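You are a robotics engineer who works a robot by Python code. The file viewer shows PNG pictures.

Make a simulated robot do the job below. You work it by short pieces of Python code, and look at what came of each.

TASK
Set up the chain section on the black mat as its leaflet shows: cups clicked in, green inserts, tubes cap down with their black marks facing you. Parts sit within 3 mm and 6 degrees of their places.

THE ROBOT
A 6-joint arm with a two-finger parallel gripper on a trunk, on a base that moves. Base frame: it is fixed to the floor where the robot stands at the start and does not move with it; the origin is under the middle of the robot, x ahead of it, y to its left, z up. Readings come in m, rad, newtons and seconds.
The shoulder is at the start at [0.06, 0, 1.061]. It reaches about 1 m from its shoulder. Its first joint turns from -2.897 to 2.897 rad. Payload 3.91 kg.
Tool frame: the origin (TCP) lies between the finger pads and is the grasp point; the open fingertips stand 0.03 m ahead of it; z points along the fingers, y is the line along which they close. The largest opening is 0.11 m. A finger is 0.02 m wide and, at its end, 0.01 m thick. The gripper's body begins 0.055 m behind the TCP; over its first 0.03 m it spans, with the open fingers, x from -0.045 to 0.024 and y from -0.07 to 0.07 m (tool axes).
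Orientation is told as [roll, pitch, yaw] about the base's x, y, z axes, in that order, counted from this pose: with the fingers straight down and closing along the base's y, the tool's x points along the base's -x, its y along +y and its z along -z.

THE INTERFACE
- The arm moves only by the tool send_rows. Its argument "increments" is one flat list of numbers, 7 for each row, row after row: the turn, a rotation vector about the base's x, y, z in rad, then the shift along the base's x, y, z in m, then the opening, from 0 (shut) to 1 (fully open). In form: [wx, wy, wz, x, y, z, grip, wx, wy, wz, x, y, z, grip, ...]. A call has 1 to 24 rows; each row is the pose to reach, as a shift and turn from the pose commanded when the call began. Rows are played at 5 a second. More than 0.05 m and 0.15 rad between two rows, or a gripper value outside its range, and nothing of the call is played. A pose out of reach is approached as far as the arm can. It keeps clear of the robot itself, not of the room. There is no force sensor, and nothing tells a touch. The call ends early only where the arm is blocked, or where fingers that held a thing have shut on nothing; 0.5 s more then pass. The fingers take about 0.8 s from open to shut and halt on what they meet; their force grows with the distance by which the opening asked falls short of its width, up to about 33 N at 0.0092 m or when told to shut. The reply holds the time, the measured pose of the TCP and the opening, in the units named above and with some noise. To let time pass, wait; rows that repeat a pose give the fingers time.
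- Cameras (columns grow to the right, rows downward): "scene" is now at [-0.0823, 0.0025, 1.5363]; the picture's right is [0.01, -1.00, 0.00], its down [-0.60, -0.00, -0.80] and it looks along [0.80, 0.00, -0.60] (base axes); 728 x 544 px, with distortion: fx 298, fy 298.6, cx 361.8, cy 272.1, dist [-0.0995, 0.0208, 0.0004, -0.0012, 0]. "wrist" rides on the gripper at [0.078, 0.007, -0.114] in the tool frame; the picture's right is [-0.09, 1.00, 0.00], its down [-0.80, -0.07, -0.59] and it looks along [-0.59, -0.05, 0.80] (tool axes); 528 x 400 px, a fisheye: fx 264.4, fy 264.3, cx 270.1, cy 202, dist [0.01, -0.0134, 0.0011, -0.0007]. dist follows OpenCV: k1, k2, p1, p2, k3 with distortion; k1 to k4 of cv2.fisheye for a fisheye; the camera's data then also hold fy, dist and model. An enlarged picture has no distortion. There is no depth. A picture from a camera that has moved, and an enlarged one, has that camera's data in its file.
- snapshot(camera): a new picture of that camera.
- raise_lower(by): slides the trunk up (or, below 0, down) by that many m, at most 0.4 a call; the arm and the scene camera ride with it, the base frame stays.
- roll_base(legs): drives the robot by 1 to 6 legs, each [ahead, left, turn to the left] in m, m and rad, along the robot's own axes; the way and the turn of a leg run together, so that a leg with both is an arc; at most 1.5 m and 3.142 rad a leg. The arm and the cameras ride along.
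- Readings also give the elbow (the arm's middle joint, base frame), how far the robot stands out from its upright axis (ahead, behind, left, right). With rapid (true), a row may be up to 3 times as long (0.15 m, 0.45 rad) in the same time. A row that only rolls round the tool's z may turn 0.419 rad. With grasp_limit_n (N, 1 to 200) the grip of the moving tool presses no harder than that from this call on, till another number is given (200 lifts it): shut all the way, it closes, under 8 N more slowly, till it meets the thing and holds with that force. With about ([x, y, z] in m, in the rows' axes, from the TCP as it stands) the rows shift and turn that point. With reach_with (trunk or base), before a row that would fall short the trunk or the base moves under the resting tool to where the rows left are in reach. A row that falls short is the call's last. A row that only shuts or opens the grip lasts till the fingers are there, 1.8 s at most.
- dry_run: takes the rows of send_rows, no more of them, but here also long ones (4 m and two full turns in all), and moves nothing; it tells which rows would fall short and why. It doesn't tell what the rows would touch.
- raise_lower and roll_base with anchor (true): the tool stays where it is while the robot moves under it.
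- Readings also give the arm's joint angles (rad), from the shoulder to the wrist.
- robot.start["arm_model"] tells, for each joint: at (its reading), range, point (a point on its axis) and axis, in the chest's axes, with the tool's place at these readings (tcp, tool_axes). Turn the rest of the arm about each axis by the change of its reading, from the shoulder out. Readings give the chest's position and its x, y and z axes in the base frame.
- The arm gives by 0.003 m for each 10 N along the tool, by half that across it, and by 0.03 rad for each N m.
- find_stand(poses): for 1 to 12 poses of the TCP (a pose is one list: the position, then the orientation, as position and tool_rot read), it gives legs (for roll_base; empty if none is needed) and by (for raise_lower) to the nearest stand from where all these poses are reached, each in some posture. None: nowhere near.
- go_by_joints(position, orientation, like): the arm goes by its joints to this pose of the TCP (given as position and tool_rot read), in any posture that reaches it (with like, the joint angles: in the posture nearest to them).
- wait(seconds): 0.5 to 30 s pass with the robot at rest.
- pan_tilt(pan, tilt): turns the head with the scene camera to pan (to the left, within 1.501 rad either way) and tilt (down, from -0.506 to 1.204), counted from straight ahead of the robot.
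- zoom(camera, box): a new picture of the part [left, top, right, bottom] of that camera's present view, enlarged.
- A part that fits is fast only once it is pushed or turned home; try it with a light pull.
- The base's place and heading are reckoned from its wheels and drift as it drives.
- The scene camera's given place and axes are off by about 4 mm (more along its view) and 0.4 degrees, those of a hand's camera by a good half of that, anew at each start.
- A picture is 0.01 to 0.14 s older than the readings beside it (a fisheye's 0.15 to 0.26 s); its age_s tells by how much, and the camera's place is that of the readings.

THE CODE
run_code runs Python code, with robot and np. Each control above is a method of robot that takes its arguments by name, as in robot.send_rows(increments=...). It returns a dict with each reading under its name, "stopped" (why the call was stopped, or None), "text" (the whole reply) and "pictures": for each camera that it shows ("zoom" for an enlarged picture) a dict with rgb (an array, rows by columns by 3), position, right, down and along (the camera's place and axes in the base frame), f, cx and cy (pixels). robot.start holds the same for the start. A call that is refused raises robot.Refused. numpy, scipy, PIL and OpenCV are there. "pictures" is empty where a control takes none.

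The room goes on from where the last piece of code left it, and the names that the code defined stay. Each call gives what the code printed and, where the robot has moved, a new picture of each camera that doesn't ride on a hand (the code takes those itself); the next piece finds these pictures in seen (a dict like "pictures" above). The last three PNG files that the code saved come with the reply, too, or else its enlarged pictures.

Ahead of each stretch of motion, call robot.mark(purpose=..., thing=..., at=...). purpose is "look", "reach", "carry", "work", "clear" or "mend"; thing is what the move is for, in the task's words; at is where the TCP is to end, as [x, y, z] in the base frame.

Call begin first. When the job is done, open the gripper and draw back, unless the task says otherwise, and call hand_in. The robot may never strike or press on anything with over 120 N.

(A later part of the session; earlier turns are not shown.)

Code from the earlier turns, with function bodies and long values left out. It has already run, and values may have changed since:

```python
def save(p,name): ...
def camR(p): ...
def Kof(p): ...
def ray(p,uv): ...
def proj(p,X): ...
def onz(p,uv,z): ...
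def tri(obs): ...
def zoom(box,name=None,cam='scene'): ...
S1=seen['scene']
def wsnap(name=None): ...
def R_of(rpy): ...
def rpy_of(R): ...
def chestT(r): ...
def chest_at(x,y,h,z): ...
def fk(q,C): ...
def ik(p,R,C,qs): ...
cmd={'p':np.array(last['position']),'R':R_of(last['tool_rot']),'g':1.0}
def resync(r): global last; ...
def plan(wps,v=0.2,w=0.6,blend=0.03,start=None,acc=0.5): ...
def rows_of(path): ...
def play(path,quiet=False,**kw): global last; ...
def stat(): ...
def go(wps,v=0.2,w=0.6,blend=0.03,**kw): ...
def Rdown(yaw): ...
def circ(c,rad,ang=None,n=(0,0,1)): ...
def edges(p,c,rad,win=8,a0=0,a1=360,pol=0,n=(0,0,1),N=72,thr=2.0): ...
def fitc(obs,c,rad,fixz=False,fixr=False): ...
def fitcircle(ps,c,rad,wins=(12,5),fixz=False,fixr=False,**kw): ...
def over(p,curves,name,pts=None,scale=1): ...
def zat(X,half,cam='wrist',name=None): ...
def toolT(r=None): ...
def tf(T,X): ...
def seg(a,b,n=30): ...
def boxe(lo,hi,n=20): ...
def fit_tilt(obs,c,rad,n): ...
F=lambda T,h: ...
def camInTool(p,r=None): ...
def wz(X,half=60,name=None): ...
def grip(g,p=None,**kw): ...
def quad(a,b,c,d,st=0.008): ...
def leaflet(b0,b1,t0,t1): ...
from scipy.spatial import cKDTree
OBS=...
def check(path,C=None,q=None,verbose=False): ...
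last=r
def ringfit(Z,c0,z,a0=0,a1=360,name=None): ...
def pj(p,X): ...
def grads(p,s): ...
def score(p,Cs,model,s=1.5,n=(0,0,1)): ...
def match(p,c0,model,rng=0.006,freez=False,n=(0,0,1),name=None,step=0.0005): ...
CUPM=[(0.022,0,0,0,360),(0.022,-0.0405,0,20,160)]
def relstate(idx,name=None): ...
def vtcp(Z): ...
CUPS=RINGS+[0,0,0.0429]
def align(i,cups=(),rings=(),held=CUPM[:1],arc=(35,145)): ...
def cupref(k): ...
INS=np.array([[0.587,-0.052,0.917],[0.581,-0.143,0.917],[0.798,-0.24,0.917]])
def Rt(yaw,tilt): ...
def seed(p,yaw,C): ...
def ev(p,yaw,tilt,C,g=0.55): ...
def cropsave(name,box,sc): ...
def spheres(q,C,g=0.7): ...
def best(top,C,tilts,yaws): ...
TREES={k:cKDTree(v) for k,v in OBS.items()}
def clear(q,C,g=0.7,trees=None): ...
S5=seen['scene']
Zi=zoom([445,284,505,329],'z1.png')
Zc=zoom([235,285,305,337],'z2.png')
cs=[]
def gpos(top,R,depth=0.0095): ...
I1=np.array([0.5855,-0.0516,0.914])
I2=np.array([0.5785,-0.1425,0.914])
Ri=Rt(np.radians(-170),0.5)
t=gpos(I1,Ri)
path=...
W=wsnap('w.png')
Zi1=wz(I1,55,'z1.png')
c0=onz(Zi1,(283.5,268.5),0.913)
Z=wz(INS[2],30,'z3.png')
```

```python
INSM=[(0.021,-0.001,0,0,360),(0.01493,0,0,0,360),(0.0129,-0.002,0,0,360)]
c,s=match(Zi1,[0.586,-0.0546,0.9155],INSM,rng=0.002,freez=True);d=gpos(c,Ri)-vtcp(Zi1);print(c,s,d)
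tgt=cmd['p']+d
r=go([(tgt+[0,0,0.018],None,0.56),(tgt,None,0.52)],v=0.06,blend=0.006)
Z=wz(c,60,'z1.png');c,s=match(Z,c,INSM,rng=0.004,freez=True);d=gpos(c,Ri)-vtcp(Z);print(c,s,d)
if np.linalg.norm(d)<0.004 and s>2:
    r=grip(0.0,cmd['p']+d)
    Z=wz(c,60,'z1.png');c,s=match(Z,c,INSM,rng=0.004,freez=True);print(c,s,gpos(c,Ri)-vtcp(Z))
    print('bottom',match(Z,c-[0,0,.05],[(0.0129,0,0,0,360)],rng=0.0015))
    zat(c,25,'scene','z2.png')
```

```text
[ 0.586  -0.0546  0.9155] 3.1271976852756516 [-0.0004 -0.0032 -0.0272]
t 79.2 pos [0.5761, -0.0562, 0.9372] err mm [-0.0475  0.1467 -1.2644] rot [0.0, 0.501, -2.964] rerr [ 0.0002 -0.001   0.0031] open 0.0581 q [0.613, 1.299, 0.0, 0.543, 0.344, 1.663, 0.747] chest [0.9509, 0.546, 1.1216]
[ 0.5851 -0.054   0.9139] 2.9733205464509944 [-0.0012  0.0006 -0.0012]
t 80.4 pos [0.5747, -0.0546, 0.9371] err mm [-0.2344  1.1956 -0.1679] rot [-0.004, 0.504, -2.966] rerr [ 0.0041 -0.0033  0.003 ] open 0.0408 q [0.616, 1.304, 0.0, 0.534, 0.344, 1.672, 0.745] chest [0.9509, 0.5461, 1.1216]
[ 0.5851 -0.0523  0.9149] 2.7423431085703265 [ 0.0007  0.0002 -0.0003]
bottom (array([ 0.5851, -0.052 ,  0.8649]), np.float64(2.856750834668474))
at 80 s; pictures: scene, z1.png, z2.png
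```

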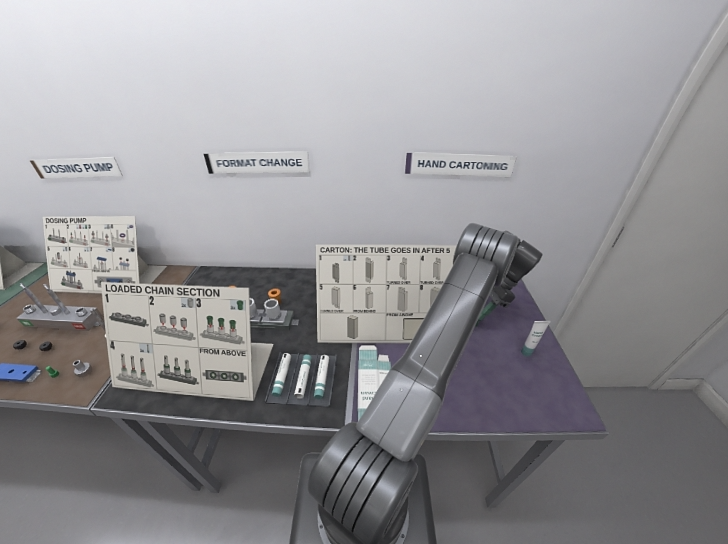

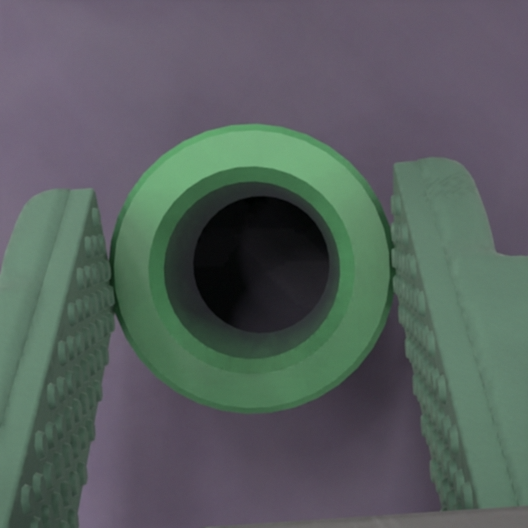

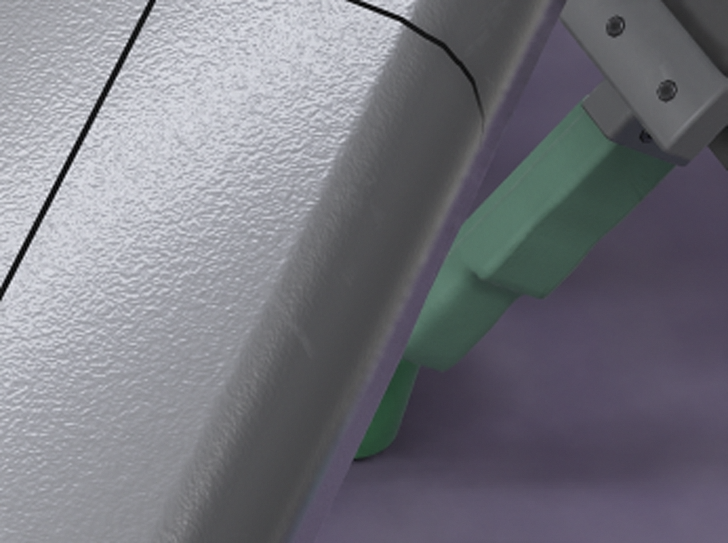

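```python
def heldcheck(path,off,rad=0.021):
    # off: points of the held part in the tool frame
    o={}
    for i,(p,R,g) in enumerate(path):
        P=p+np.array(off)@R.T
        for k in ('black','purple','wall','tube75'):
            d=TREES[k].query(P)[0].min()-rad
            if k not in o or d<o[k][0]: o[k]=(round(float(d),3),i)
    print('held',o)
def insoff(R): 
    t=-gpos([0,0,0],R); return [R.T@(t-[0,0,z]) for z in (0,0.02,0.04)]
Rp=Rt(np.radians(-162),0.5)
t=gpos(CUPS[2]+[-0.002,0,0.011],Rp)
robot.mark(purpose='carry',thing='green insert',at=[float(x) for x in t])
p0=cmd['p'].copy()
path=plan([(p0+[0,0,0.06],None,None),([0.60,0.02,1.13],None,None),([0.80,0.03,1.19],None,None),([1.20,-0.04,1.19],Rp,None),(t+[-0.075,0,0.13],Rp,None),(t+[-0.055,0,0.075],Rp,None)],v=0.22,blend=0.04)
check(path);heldcheck(path,insoff(Ri))
r=play(path)
W=wsnap('w.png');print(r['opening'])
Zc=wz(CUPS[2],42,'z1.png');Zh=wz(vtcp(W)-gpos([0,0,0],Rp),55,'z2.png')
```

```text
n 27 ikerr 0.0000 maxdq 0.09 {'black': (0.078, 'body', 25), 'purple': (0.062, 'finger', 3), 'wall': (0.165, 'wristL', 0), 'tube75': (0.059, 'body', 0), 'table': (0.105, 'body', 0)} q end [-0.5655  0.9703  0.      0.8503  0.5114  1.2327  1.6679]
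held {'black': (0.095, 20), 'purple': (0.059, 3), 'wall': (0.26, 0), 'tube75': (0.132, 4)}
t 88.1 pos [1.3439, -0.0674, 1.0573] err mm [-0.1645  0.7189 -0.1217] rot [0.001, 0.498, -2.832] rerr [-0.0014  0.0016 -0.005 ] open 0.0408 q [-0.56, 0.962, 0.0, 0.86, 0.513, 1.23, 1.663] chest [0.9533, 0.5463, 1.1215]
0.0408
at 88 s; pictures: scene, w.png, z1.png, z2.png
```

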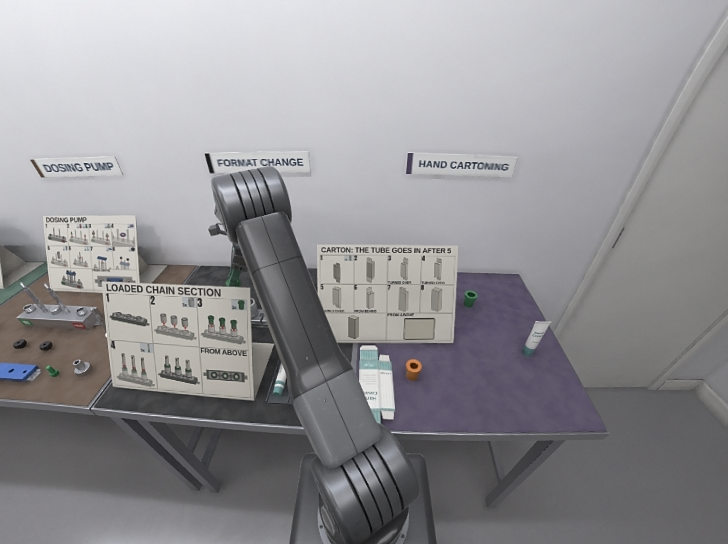

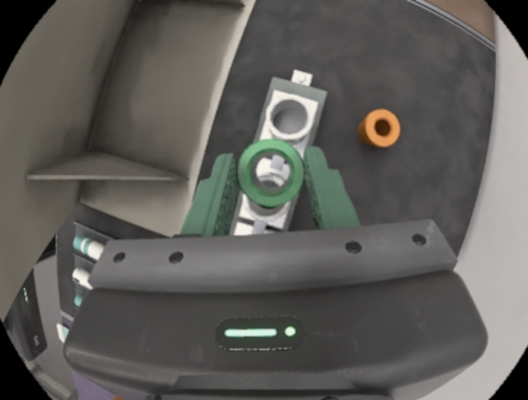

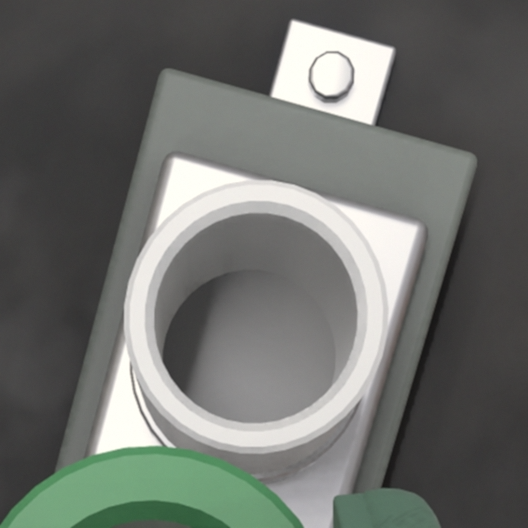

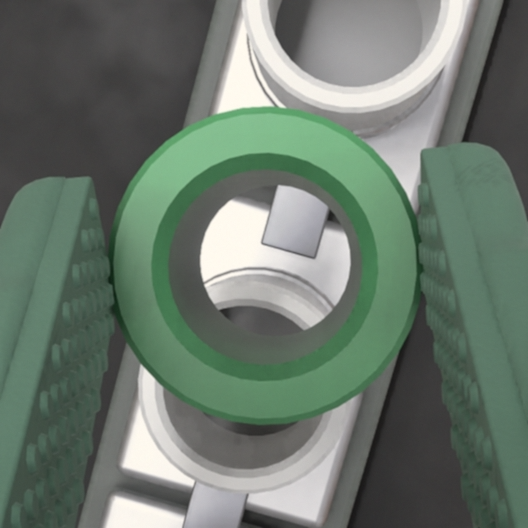

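```python
W12=W
c0=onz(Zc,(256,318),0.949)
print(fitcircle([Zc],c0,0.0171,fixz=True,pol=1,wins=(8,3)))
CUPM2=[(0.022,0,0,0,360),(0.0171,-0.0007,1,0,360)]
def heldins(Zh,R):
    h,s=match(Zh,vtcp(Zh)-gpos([0,0,0],R),INSM,rng=0.004,freez=True)
    b,s2=match(Zh,h-[0,0,.05],[(0.0129,0,0,0,360)],rng=0.003)
    print('held top',h,round(s,2),'in hand',(gpos(h,R)-vtcp(Zh))*1000,'bottom-top',(b-h)*1000,round(s2,2)); return h,b
h,b=heldins(Zh,Rp)
print(match(Zc,c0,CUPM2,freez=True),match(Zc,c0,CUPM[:1],freez=True),match(Zc,c0,CUPM2,name='z1.png'))
print('cup2',match(Zh,CUPS[1]-[0,0,.0008],CUPM[:1]))
print('gusset foot',onz(W,[(188,180),(88,151),(243,5)],0.872))
```

```text
(array([ 1.4047, -0.0666,  0.949 ]), np.float64(0.01700544108176773), np.float64(0.005458701850397096))
held top [ 1.3527 -0.0644  1.0361] 2.88 in hand [ 0.4412  0.1148 -0.2592] bottom-top [ -0.3929   0.0505 -50.    ] 4.21
(array([ 1.4046, -0.0666,  0.9498]), np.float64(4.009834849033118)) (array([ 1.4044, -0.0666,  0.9507]), np.float64(3.8285522356001755)) (array([ 1.4048, -0.0666,  0.949 ]), np.float64(3.95213606356054))
cup2 (array([ 1.3275, -0.0652,  0.949 ]), np.float64(2.141349926418955))
gusset foot [[1.3132 0.0422 0.872 ]
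 [1.3207 0.2176 0.872 ]
 [1.566  0.032  0.872 ]]
at 88 s; pictures: z1.png
```

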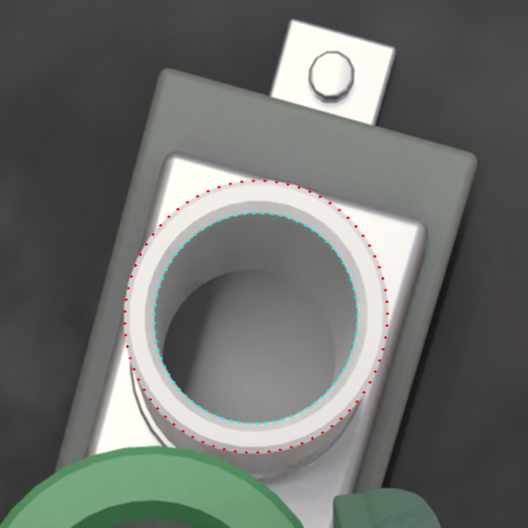

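```python
cup3=np.array([1.4047,-0.0666,0.9503])
scr,srad,e=fitcircle([Zc],onz(Zc,(331,75),0.873),0.0045,fixz=True,pol=1,wins=(5,3));print(scr,srad,e)
tgt=cmd['p']+(cup3+[0,0,0.005]-b)
r=go([(tgt+[-0.004,0,0.018],None,None),(tgt,None,None)],v=0.07,blend=0.012)
W=wsnap('w.png');Zs=wz(scr,35,'z1.png');Zh=wz(vtcp(W)-gpos([0,0,0],Rp),55,'z2.png')
s2,_=match(Zs,scr,[(srad,0,1,0,360)],rng=0.004);h,b=heldins(Zh,Rp);print('screw shift',(s2-scr)*1000,'to go',(cup3+s2-scr-b)*1000)
```

```text
[ 1.4708 -0.0694  0.873 ] 0.005084101579324345 0.11303123044565039
t 89.9 pos [1.3973, -0.0697, 1.0254] err mm [ 0.8164  0.6365 -1.2066] rot [0.001, 0.498, -2.832] rerr [-0.0014  0.0016 -0.005 ] open 0.0408 q [-0.623, 1.061, 0.0, 0.759, 0.508, 1.204, 1.723] chest [0.9536, 0.5462, 1.1215]
held top [ 1.4048 -0.0663  1.002 ] 3.17 in hand [ 0.4729  0.0884 -0.4324] bottom-top [ -0.4043  -0.059  -50.    ] 2.39
screw shift [ 0.3342 -0.1339  0.    ] to go [ 0.678  -0.3254 -1.7189]
at 90 s; pictures: scene, w.png, z1.png, z2.png
```

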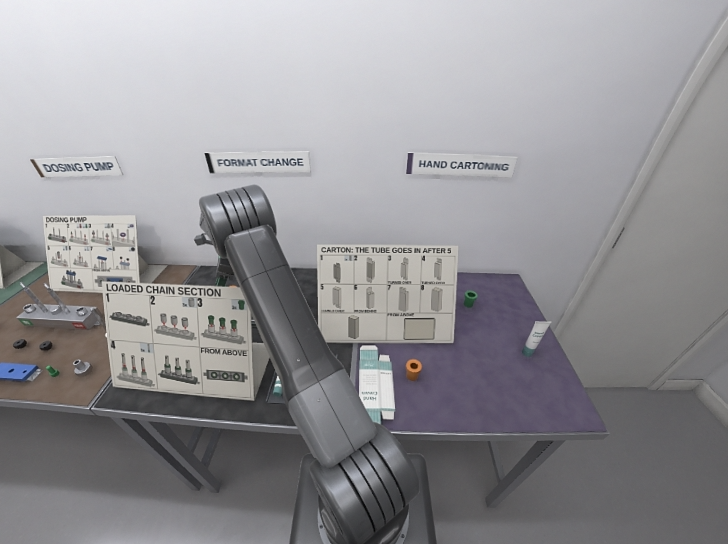

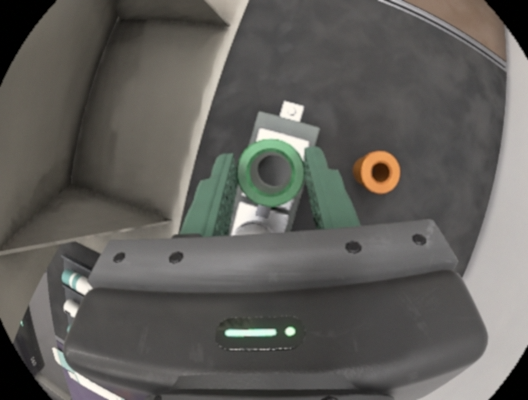

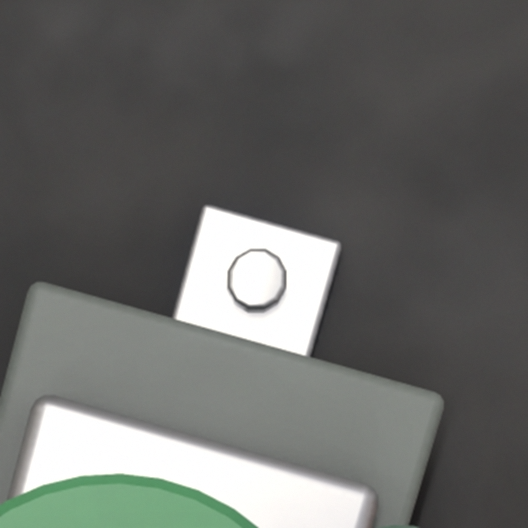

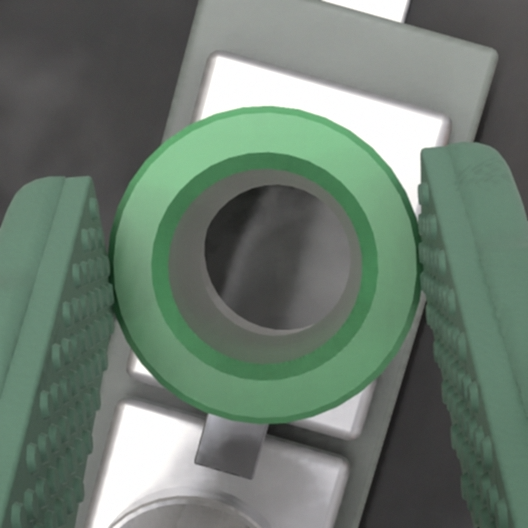

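```python
robot.mark(purpose='work',thing='green insert',at=[1.397,-0.0705,0.983])
p0=cmd['p']+[0.0005,-0.0003,0]
r=go([(p0-[0,0,0.002],None,None),(p0-[0,0,0.012],None,None)],v=0.03,blend=0.002)
if last['position'][2]-cmd['p'][2]<0.002:
    r=go([(p0-[0,0,0.046],None,None)],v=0.035)
W=wsnap('w.png');Zh=wz(vtcp(W)-gpos([0,0,0],Rp),55,'z2.png');h,b=heldins(Zh,Rp)
```

```text
t 91.3 pos [1.3964, -0.0693, 1.0143] err mm [-0.5836  1.3365 -0.3066] rot [0.001, 0.498, -2.832] rerr [-0.0014  0.0016 -0.005 ] open 0.0408 q [-0.625, 1.075, 0.0, 0.761, 0.511, 1.189, 1.716] chest [0.9536, 0.5463, 1.1215]
t 93.1 pos [1.3968, -0.0702, 0.9846] err mm [-0.1836  0.4365  3.9934] rot [0.003, 0.5, -2.828] rerr [-0.0025 -0.0008 -0.002 ] open 0.0408 q [-0.623, 1.115, 0.0, 0.771, 0.524, 1.143, 1.684] chest [0.9535, 0.5461, 1.122]
held top [ 1.4063 -0.0673  0.9613] 3.38 in hand [ 0.5323 -0.0053 -0.3784] bottom-top [ -0.0763  -0.0914 -50.    ] 2.53
at 93 s; pictures: scene, w.png, z2.png
```

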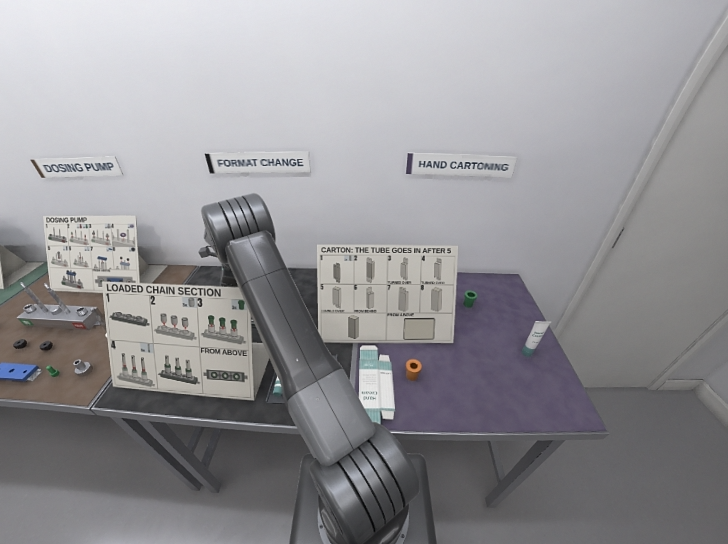

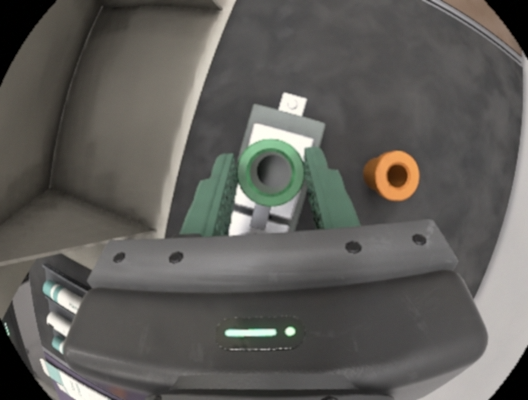

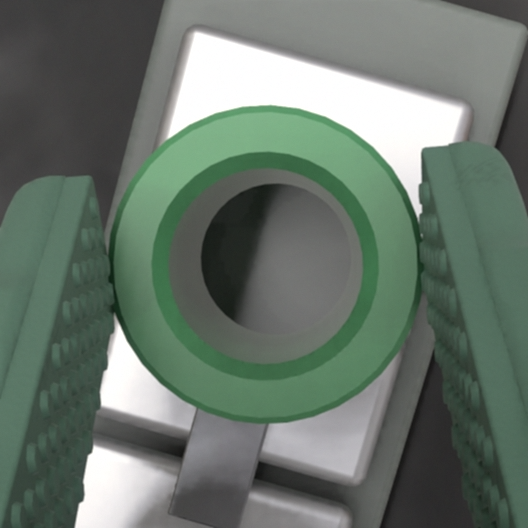

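```python
xy=cmd['p'][:2].copy()
r=go([([*xy,0.9775],None,None)],v=0.02)
Zh=wz(vtcp(W)-gpos([0,0,0],Rp),55);h,b=heldins(Zh,Rp)
r=go([([*xy,0.9872],None,None)],v=0.02)
Zh=wz(vtcp(W)-gpos([0,0,0],Rp),55,'z2.png');h,b=heldins(Zh,Rp)
```

```text
t 93.8 pos [1.3968, -0.0702, 0.9846] err mm [-0.1836  0.4365  7.1   ] rot [0.003, 0.502, -2.828] rerr [-0.0019 -0.0027 -0.002 ] open 0.0408 q [-0.623, 1.117, 0.0, 0.77, 0.525, 1.145, 1.682] chest [0.9543, 0.5476, 1.1211]
held top [ 1.4065 -0.0666  0.9608] 3.31 in hand [ 0.6299  0.0048 -0.3301] bottom-top [  0.0524  -0.087  -50.    ] 2.48
t 95.2 pos [1.3974, -0.0696, 0.9866] err mm [ 0.4164  1.0365 -0.6   ] rot [0.0, 0.495, -2.832] rerr [-0.0015  0.0048 -0.0046] open 0.0408 q [-0.625, 1.112, 0.0, 0.771, 0.52, 1.148, 1.689] chest [0.9537, 0.5462, 1.1213]
held top [ 1.4072 -0.067   0.9636] 3.32 in hand [ 0.5082  0.1717 -0.5373] bottom-top [ -0.2749   0.1346 -50.    ] 2.51
at 95 s; pictures: scene, z2.png
```

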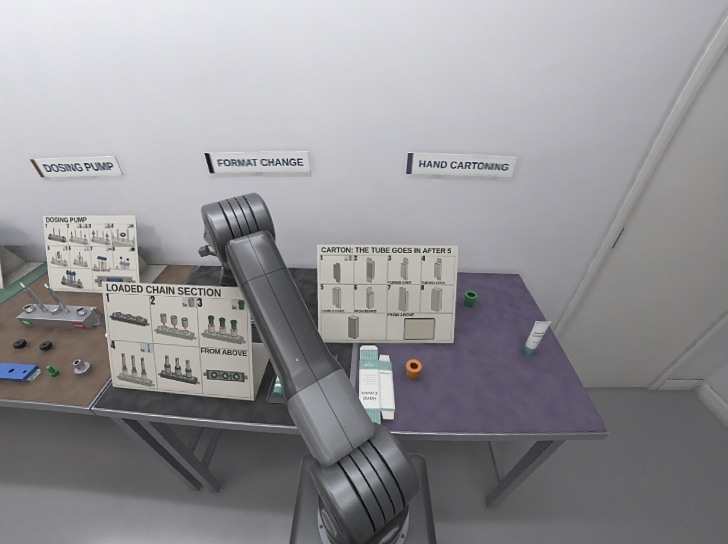

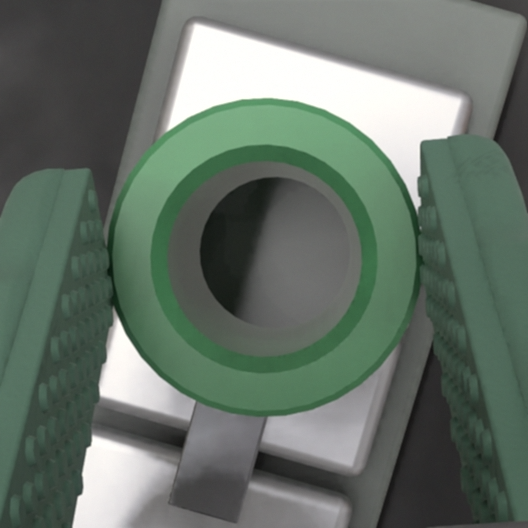

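```python
r=go([([*xy,0.9835],None,None)],v=0.02)
Zh=wz(vtcp(W)-gpos([0,0,0],Rp),55);h,b=heldins(Zh,Rp)
robot.mark(purpose='clear',thing='green insert',at=[1.39,-0.07,1.05])
r=grip(0.54,[*xy,0.9848])
Zh=wz(vtcp(W)-gpos([0,0,0],Rp),55,'z2.png');h,b=heldins(Zh,Rp)
```

```text
t 96.0 pos [1.397, -0.0697, 0.9842] err mm [0.0164 0.9365 0.7   ] rot [0.004, 0.497, -2.828] rerr [-0.0043  0.0018 -0.0025] open 0.0408 q [-0.623, 1.114, 0.0, 0.773, 0.524, 1.143, 1.684] chest [0.9534, 0.5466, 1.1215]
held top [ 1.406  -0.0668  0.9617] 3.26 in hand [ 0.5631  0.0947 -0.2718] bottom-top [ -0.0968   0.0805 -50.    ] 2.44
t 96.8 pos [1.3969, -0.0693, 0.9839] err mm [-0.0836  1.3365 -0.9   ] rot [0.002, 0.497, -2.828] rerr [-0.0026  0.0023 -0.0015] open 0.0598 q [-0.623, 1.114, 0.0, 0.775, 0.525, 1.143, 1.684] chest [0.9537, 0.5463, 1.1214]
held top [ 1.4059 -0.0673  0.9616] 3.28 in hand [ 0.5735 -0.7126 -0.074 ] bottom-top [ -0.0198   0.0309 -50.    ] 2.46
at 97 s; pictures: scene, z2.png
```

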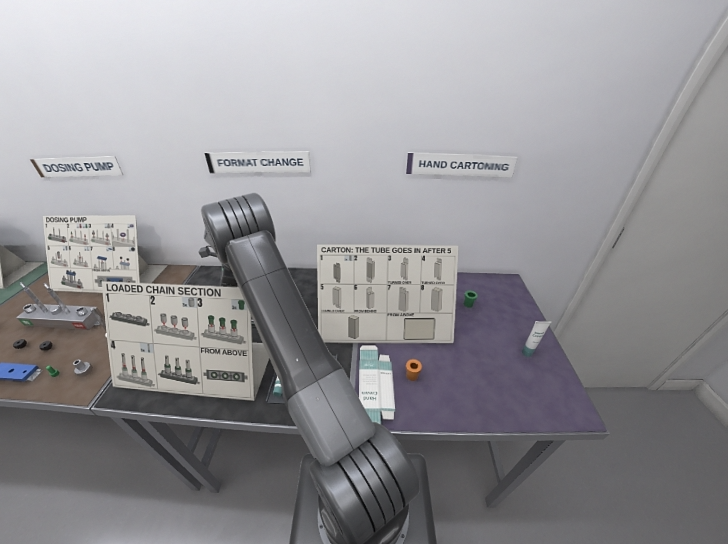

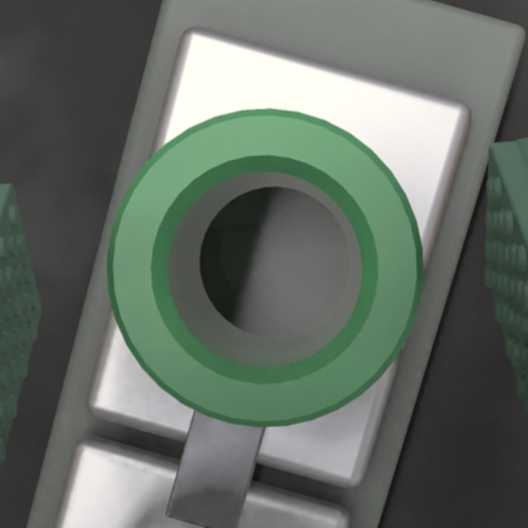

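```python
I2=np.array([0.579,-0.1455,0.915])
C=chestT(last)
for y in (-180,-190,-200,-210,-220):
    print(y,[ev(gpos(I2,Rt(np.radians(y),t)),np.radians(y),t,C) for t in (0.5,)])
Ri=Rt(np.radians(-200),0.5); t=gpos(I2,Ri)
p0=cmd['p'].copy()
path=plan([(p0+[-0.005,0,0.05],None,None),([1.22,-0.04,1.16],None,None),([0.80,0.03,1.17],Rt(np.radians(-180),0.5),None),([0.585,-0.02,1.15],Rt(np.radians(-195),0.5),0.6),(t+[-0.012,0.02,0.11],Ri,0.6),(t+[0,0,0.03],Ri,0.6)],v=0.23,blend=0.04)
check(path)
```

```text
-180 [(-1, 'reach', array([0.5728, 1.5249, 0.    , 0.0349, 0.4315, 1.8381, 1.0571]))]
-190 [(0.07, 'purple:foreoff', array([0.5854, 1.4585, 0.    , 0.1765, 0.4601, 1.7061, 1.1734]))]
-200 [(0.073, 'purple:foreoff', array([0.5943, 1.3889, 0.    , 0.3253, 0.4845, 1.5607, 1.2844]))]
-210 [(0.076, 'purple:foreoff', array([0.5992, 1.3296, 0.    , 0.4526, 0.5056, 1.4218, 1.3994]))]
-220 [(0.072, 'purple:finger', array([0.5997, 1.2776, 0.    , 0.5653, 0.5217, 1.286 , 1.5196]))]
n 28 ikerr 0.0000 maxdq 0.13 {'black': (0.062, 'fore', 0), 'purple': (0.061, 'finger', 9), 'wall': (0.13, 'body', 27), 'tube75': (0.116, 'body', 25), 'table': (0.126, 'body', 27)} q end [0.5943 1.3508 0.     0.3222 0.4847 1.5973 1.3036]
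at 97 s; pictures: none, as the robot has not moved
```

```python
Ri=Rt(np.radians(-210),0.5); t=gpos(I2,Ri)
robot.mark(purpose='reach',thing='green insert',at=[float(x) for x in t])
path=plan([(p0+[-0.005,0,0.05],None,None),([1.22,-0.04,1.16],None,None),([0.80,0.03,1.17],Rt(np.radians(-185),0.5),None),([0.585,-0.02,1.15],Rt(np.radians(-205),0.5),0.6),(t+[-0.012,0.02,0.11],Ri,0.6),(t+[0,0,0.03],Ri,0.6)],v=0.23,blend=0.04)
check(path);r=play(path)
W=wsnap('w.png');Z=wz(I2,55)
c,s=match(Z,I2,INSM,rng=0.008,freez=True,name='z1.png');d=gpos(c,Ri)-vtcp(Z);print(c,s,d)
```

```text
n 28 ikerr 0.0000 maxdq 0.12 {'black': (0.062, 'fore', 0), 'purple': (0.061, 'finger', 9), 'wall': (0.14, 'body', 27), 'tube75': (0.117, 'body', 25), 'table': (0.126, 'body', 27)} q end [0.5991 1.2904 0.     0.4501 0.503  1.4582 1.4198]
t 104.0 pos [0.571, -0.1399, 0.9658] err mm [-0.1132  1.0465 -0.8217] rot [0.002, 0.498, 2.621] rerr [-0.0005  0.0026  0.002 ] open 0.0667 q [0.597, 1.285, 0.0, 0.461, 0.501, 1.452, 1.415] chest [0.9513, 0.5461, 1.1225]
[ 0.579  -0.1458  0.9166] 3.2264167621215907 [-0.0002 -0.0004 -0.0287]
at 104 s; pictures: scene, w.png, z1.png
```

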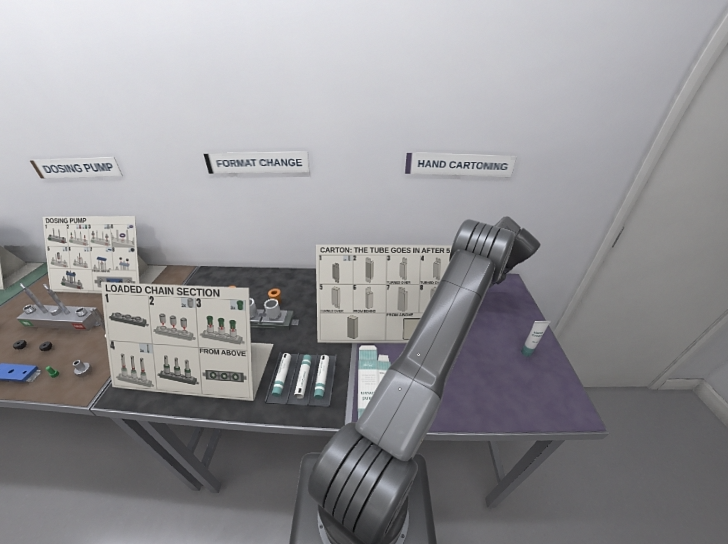

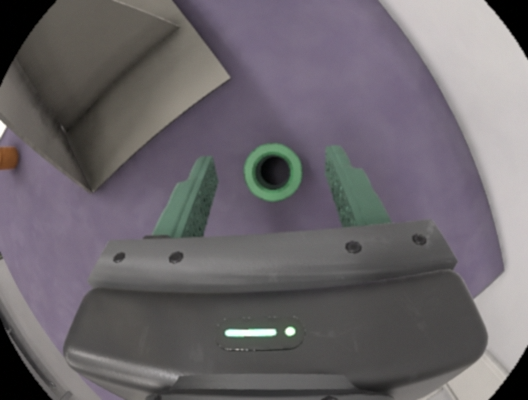

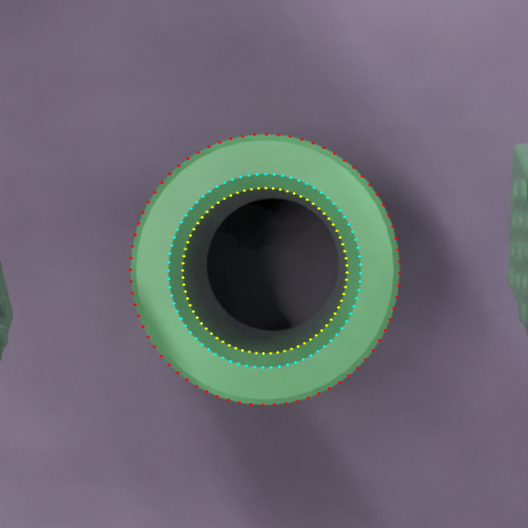

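```python
W13=W;print('wall foot',onz(W,[(380,0),(440,90),(480,175),(504,268)],0.867),'leaflet base',onz(W,[(230,77),(93,192),(179,27)],0.869))
tgt=cmd['p']+d
r=go([(tgt+[0,0,0.018],None,0.56),(tgt,None,0.52)],v=0.06,blend=0.006)
Z=wz(c,60);c,s=match(Z,c,INSM,rng=0.004,freez=True);d=gpos(c,Ri)-vtcp(Z);print(c,s,d)
assert np.linalg.norm(d)<0.004 and s>2
r=grip(0.0,cmd['p']+d); assert 0.038<r['opening']<0.044
Zh=wz(c,55);heldins(Zh,Ri)
cup2=cup3+(CUPS[1]-CUPS[2]); t=gpos(cup2+[0,0,0.011],Rp)
robot.mark(purpose='carry',thing='green insert',at=[float(x) for x in t])
p0=cmd['p'].copy()
path=plan([(p0+[0,0,0.05],None,None),([0.585,0.0,1.13],Rt(np.radians(-200),0.5),None),([0.80,0.03,1.19],Rt(np.radians(-185),0.5),None),([1.17,-0.03,1.19],Rp,None),(t+[-0.07,0,0.14],Rp,None),(t+[-0.052,0,0.075],Rp,None)],v=0.23,blend=0.04)
check(path);heldcheck(path,insoff(Ri))
r=play(path)
W=wsnap('w.png')
Zc=wz(cup2,42);Zh=wz(vtcp(W)-gpos([0,0,0],Rp),55,'z2.png');h,b=heldins(Zh,Rp)
c,s=match(Zc,cup2-[0,0,.0008],CUPM2,freez=True,name='z1.png');print(c,s)
Zn=wz(cup3,42,'z3.png');n3,s=match(Zn,cup3+[0,0,0.011],INSM,freez=True);print(n3,s,n3-c)
```

```text
wall foot [[ 0.6719 -0.3458  0.867 ]
 [ 0.5565 -0.3384  0.867 ]
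 [ 0.4533 -0.3361  0.867 ]
 [ 0.3167 -0.3301  0.867 ]] leaflet base [[ 0.6753 -0.1618  0.869 ]
 [ 0.6757  0.0277  0.869 ]
 [ 0.7589 -0.1513  0.869 ]]
t 105.6 pos [0.5722, -0.1405, 0.9362] err mm [ 1.299   0.8823 -1.7175] rot [-0.005, 0.5, 2.62] rerr [ 0.0038 -0.0022  0.0044] open 0.0568 q [0.597, 1.326, 0.0, 0.456, 0.503, 1.424, 1.4] chest [0.9512, 0.546, 1.1225]
[ 0.5774 -0.1453  0.9148] 3.0240996422603765 [-0.0016  0.      0.0001]
t 106.3 pos [0.5692, -0.1414, 0.9365] err mm [-0.1224 -0.018  -1.5203] rot [-0.006, 0.502, 2.62] rerr [ 0.0036 -0.0044  0.0049] open 0.0395 q [0.599, 1.332, 0.0, 0.445, 0.503, 1.431, 1.401] chest [0.9512, 0.546, 1.1225]
held top [ 0.5765 -0.1461  0.9145] 2.62 in hand [-0.8718  0.6318 -0.0555] bottom-top [ -0.106    0.0209 -50.    ] 2.63
n 25 ikerr 0.0000 maxdq 0.11 {'black': (0.081, 'body', 23), 'purple': (0.064, 'finger', 3), 'wall': (0.14, 'body', 0), 'tube75': (0.11, 'body', 3), 'table': (0.106, 'body', 0)} q end [-0.4561  0.8968  0.      0.9938  0.5255  1.2239  1.5342]
held {'black': (0.098, 19), 'purple': (0.065, 4), 'wall': (0.168, 0), 'tube75': (0.136, 5)}
t 112.8 pos [1.2645, -0.0657, 1.0571] err mm [ 0.4711  0.6732 -0.8217] rot [0.001, 0.499, -2.825] rerr [-0.0011  0.0007  0.002 ] open 0.0395 q [-0.45, 0.892, 0.0, 1.0, 0.529, 1.225, 1.524] chest [0.9525, 0.547, 1.1209]
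held top [ 1.2721 -0.0642  1.0346] 3.02 in hand [-1.1323 -0.4701 -0.0161] bottom-top [ -0.073   -0.3468 -50.    ] 4.44
[ 1.3252 -0.0647  0.9475] 3.9183724446943384
[ 1.4057 -0.0682  0.9612] 3.89717354382696 [ 0.0804 -0.0036  0.0137]
at 113 s; pictures: scene, z2.png, z1.png, z3.png
```

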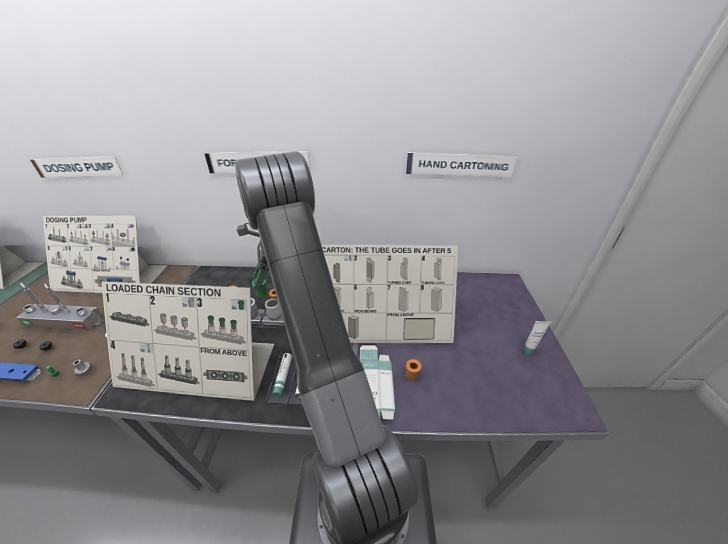

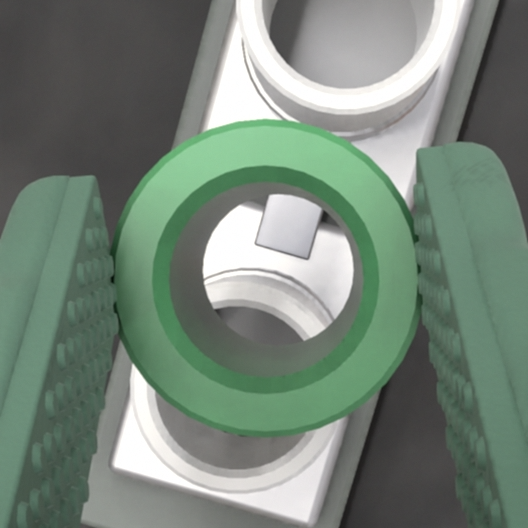

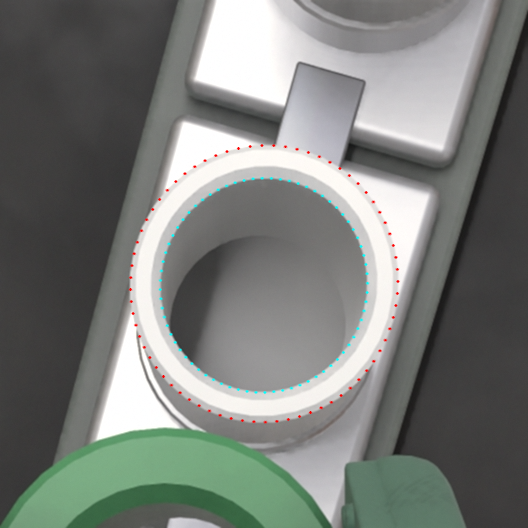

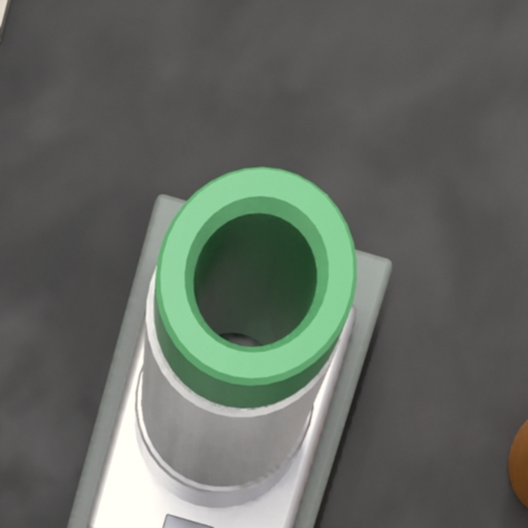

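```python
cup2=np.array([c[0]-0.0002,c[1],0.9495])
tgt=cmd['p']+(cup2-b);tgt[2]=1.029
r=go([(tgt+[-0.004,0,0.016],None,None),(tgt,None,None)],v=0.07,blend=0.012)
W=wsnap('w.png');Zn=wz(n3,45);Zh=wz(vtcp(W)-gpos([0,0,0],Rp),55,'z2.png')
n3b,s=match(Zn,n3,INSM,freez=True,rng=0.004);h,b=heldins(Zh,Rp);dd=cup2+n3b-n3-b;print('shift',(n3b-n3)*1000,s,'to go',dd*1000)
assert np.linalg.norm(dd[:2])<0.003
robot.mark(purpose='work',thing='green insert',at=[float(tgt[0]),float(tgt[1]),0.985])
xy=cmd['p'][:2]+dd[:2]*0.8
r=go([([*xy,1.026],None,None),([*xy,1.015],None,None)],v=0.03,blend=0.002)
if last['position'][2]-cmd['p'][2]<0.002:
    r=go([([*xy,0.9795],None,None)],v=0.035)
W=wsnap('w.png');Zh=wz(vtcp(W)-gpos([0,0,0],Rp),55,'z2.png');h,b=heldins(Zh,Rp)
Zn=wz(n3,50,'z3.png');n3c,s=match(Zn,n3,INSM,freez=True,rng=0.004);print(n3c-h)
```

```text
t 114.7 pos [1.316, -0.0659, 1.0282] err mm [-1.0812  0.6158 -0.8   ] rot [0.002, 0.497, -2.824] rerr [-0.0026  0.0023  0.0025] open 0.0395 q [-0.524, 0.969, 0.0, 0.935, 0.531, 1.178, 1.581] chest [0.9529, 0.5469, 1.1209]
held top [ 1.3248 -0.0638  1.0048] 2.93 in hand [-1.1279 -0.4643 -0.0635] bottom-top [ -0.0826  -0.4361 -50.    ] 2.29
shift [ 1.8271  0.1012 -0.9741] 3.5602058198686524 to go [ 2.1428 -0.3315 -6.3082]
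t 115.8 pos [1.3193, -0.066, 1.014] err mm [ 0.5046  0.781  -1.    ] rot [0.002, 0.497, -2.822] rerr [-0.0026  0.0023  0.0045] open 0.0395 q [-0.527, 0.99, 0.0, 0.937, 0.536, 1.157, 1.571] chest [0.9529, 0.5469, 1.1209]
t 117.5 pos [1.3173, -0.0655, 0.9848] err mm [-1.4954  1.281   5.3   ] rot [0.001, 0.5, -2.824] rerr [-0.0008 -0.0003  0.003 ] open 0.0395 q [-0.525, 1.035, 0.0, 0.942, 0.55, 1.119, 1.541] chest [0.9546, 0.5472, 1.1213]
held top [ 1.3271 -0.0643  0.9619] 3.23 in hand [-1.092  -0.4056 -0.2065] bottom-top [ -0.0348  -0.1624 -50.    ] 2.6
[ 0.0799 -0.0036 -0.    ]
at 118 s; pictures: scene, w.png, z2.png, z3.png
```

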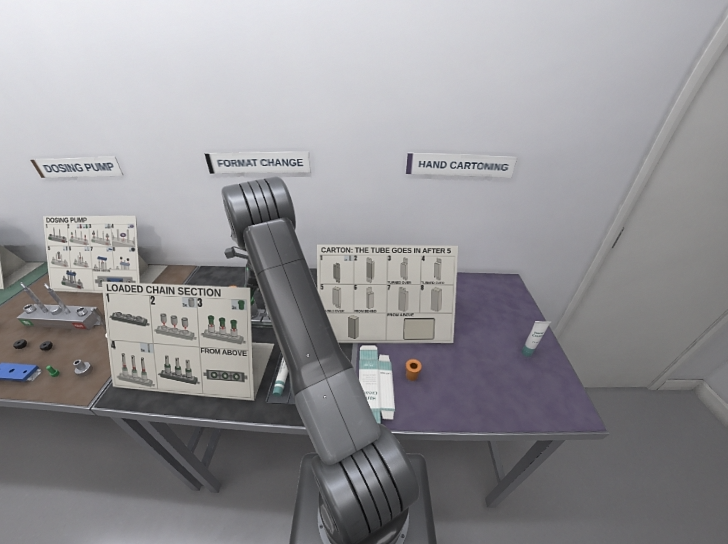

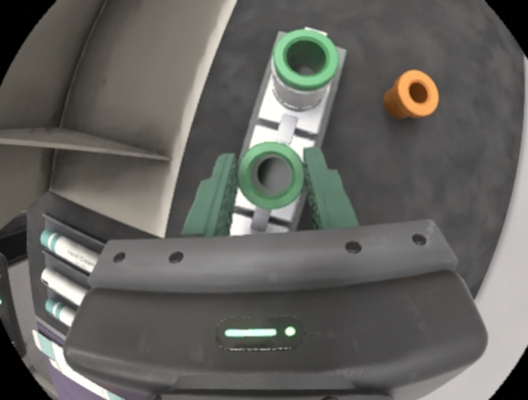

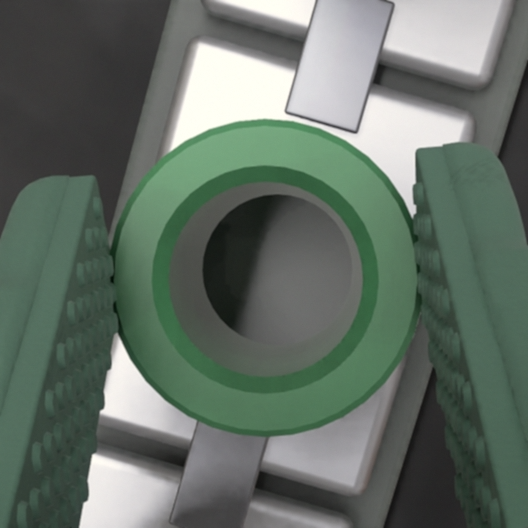

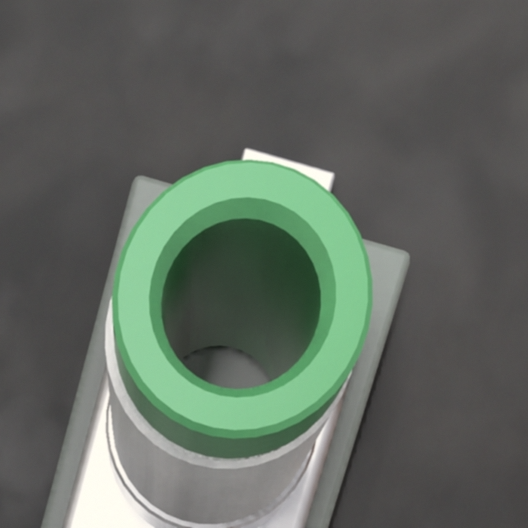

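```python
def leaflet(b0,b1,t0,t1):
    b0,b1,t0,t1=map(np.array,(b0,b1,t0,t1));back=(t0-b0)*[1,1,0];back/=np.linalg.norm(back)
    out=[quad(b0,b1,t1,t0),quad(b0,b1,b1+back*.19,b0+back*.19)]
    for s in (0.2,0.8):
        b=b0+(b1-b0)*s;t=b+(t0-b0)*0.8;out.append(quad(b,b+back*.18,t,t))
    return np.concatenate(out)
OBS['black']=leaflet([1.240,0.2276,0.868],[1.6594,0.2075,0.868],[1.2332,0.0755,1.132],[1.6524,0.057,1.132])
OBS['purple']=leaflet([0.674,0.0285,0.868],[1.095,0.028,0.868],[0.674,-0.1225,1.132],[1.095,-0.124,1.132])
OBS['wall']=quad([0,-0.317,0.87],[2,-0.393,0.87],[2,-0.393,1.6],[0,-0.317,1.6],0.015)
TREES={k:cKDTree(v) for k,v in OBS.items()}
print('leg foot',onz(S5,[(486,501),(497,507)],0),onz(S1,[(503,474),(515,480)],0))
I3=np.array([0.797,-0.245,0.915])
for bx in (0.48,0.52,0.56):
    C=chest_at(bx,0.565,-np.pi/2,1.121); print(bx,best(I3,C,(1.05,1.1,1.15,1.2),np.radians(np.arange(-200,-175,2.5))))
```

```text
leg foot [[0.3852 0.2481 0.    ]
 [0.3414 0.274  0.    ]] [[0.3916 0.2457 0.    ]
 [0.3432 0.2737 0.    ]]
0.48 [(1.05, 0.03, 'wall:body', -182), (1.1, 0.034, 'wall:body', -185), (1.15, 0.038, 'purple:foreoff', -190), (1.2, 0.036, 'table:body', -190)]
0.52 [(1.05, 0.027, 'purple:foreoff', -182), (1.1, 0.032, 'purple:foreoff', -185), (1.15, 0.037, 'purple:foreoff', -188), (1.2, 0.036, 'table:body', -190)]
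0.56 [(1.05, 0.025, 'purple:foreoff', -180), (1.1, 0.03, 'purple:foreoff', -182), (1.15, 0.033, 'wall:body', -185), (1.2, 0.036, 'table:body', -190)]
at 118 s; pictures: none, as the robot has not moved
```

```python
robot.mark(purpose='clear',thing='green insert',at=[1.31,-0.066,1.04])
r=grip(0.54,[*cmd['p'][:2],0.985],quiet=True)
R3i=Rt(np.radians(-188),1.14); t3=gpos(I3,R3i)
robot.mark(purpose='reach',thing='green insert',at=[float(x) for x in t3])
p0=cmd['p'].copy()
path=plan([(p0+[-0.005,0,0.05],None,None),([1.24,-0.04,1.17],None,None),([1.13,0.02,1.21],Rt(np.radians(-178),0.75),0.6)],v=0.2,blend=0.04)
check(path);r=play(path)
W=wsnap();W14=W
r=robot.roll_base(legs=[[-0.018,-0.445,0]]); print(r['text']); resync(r)
W=wsnap('w.png')
```

```text
n 11 ikerr 0.0000 maxdq 0.11 {'black': (0.061, 'finger', 6), 'purple': (0.091, 'wristR', 0), 'wall': (0.207, 'body', 0), 'tube75': (0.58, 'wristR', 10), 'table': (0.152, 'body', 0)} q end [-0.1828  0.442   0.      1.3459  0.7716  1.3129  1.5246]
t 121.0 pos [1.1298, 0.0202, 1.2095] err mm [-0.2  0.2 -0.5] rot [-0.003, 0.747, -3.115] rerr [ 0.0021  0.0031 -0.0063] open 0.0645 q [-0.182, 0.445, 0.0, 1.346, 0.77, 1.312, 1.529] chest [0.9528, 0.5476, 1.1218]
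t: 123.8
position: [0.683, 0.0398, 1.2083]
tool_rot: [-0.005, 0.745, -3.113]
opening: 0.0645
joint angles: [-0.182, 0.445, 0.0, 1.344, 0.768, 1.314, 1.529]
elbow: [0.5299, 0.3714, 1.5337]
trunk travel left (down, up): [-0.536, 0.004]
robot x, y, heading: [0.5075, 0.5695, -1.577]
stands out: [0.587, 0.28, 0.28, 0.28]
chest position: [0.5066, 0.566, 1.1215]
chest axes: [[-0.0031, -1.0, -0.001], [1.0, -0.0031, -0.0007], [0.0007, -0.001, 1.0]]
head pan, tilt: [0.007, 0.646]
at 124 s; pictures: scene, w.png
```

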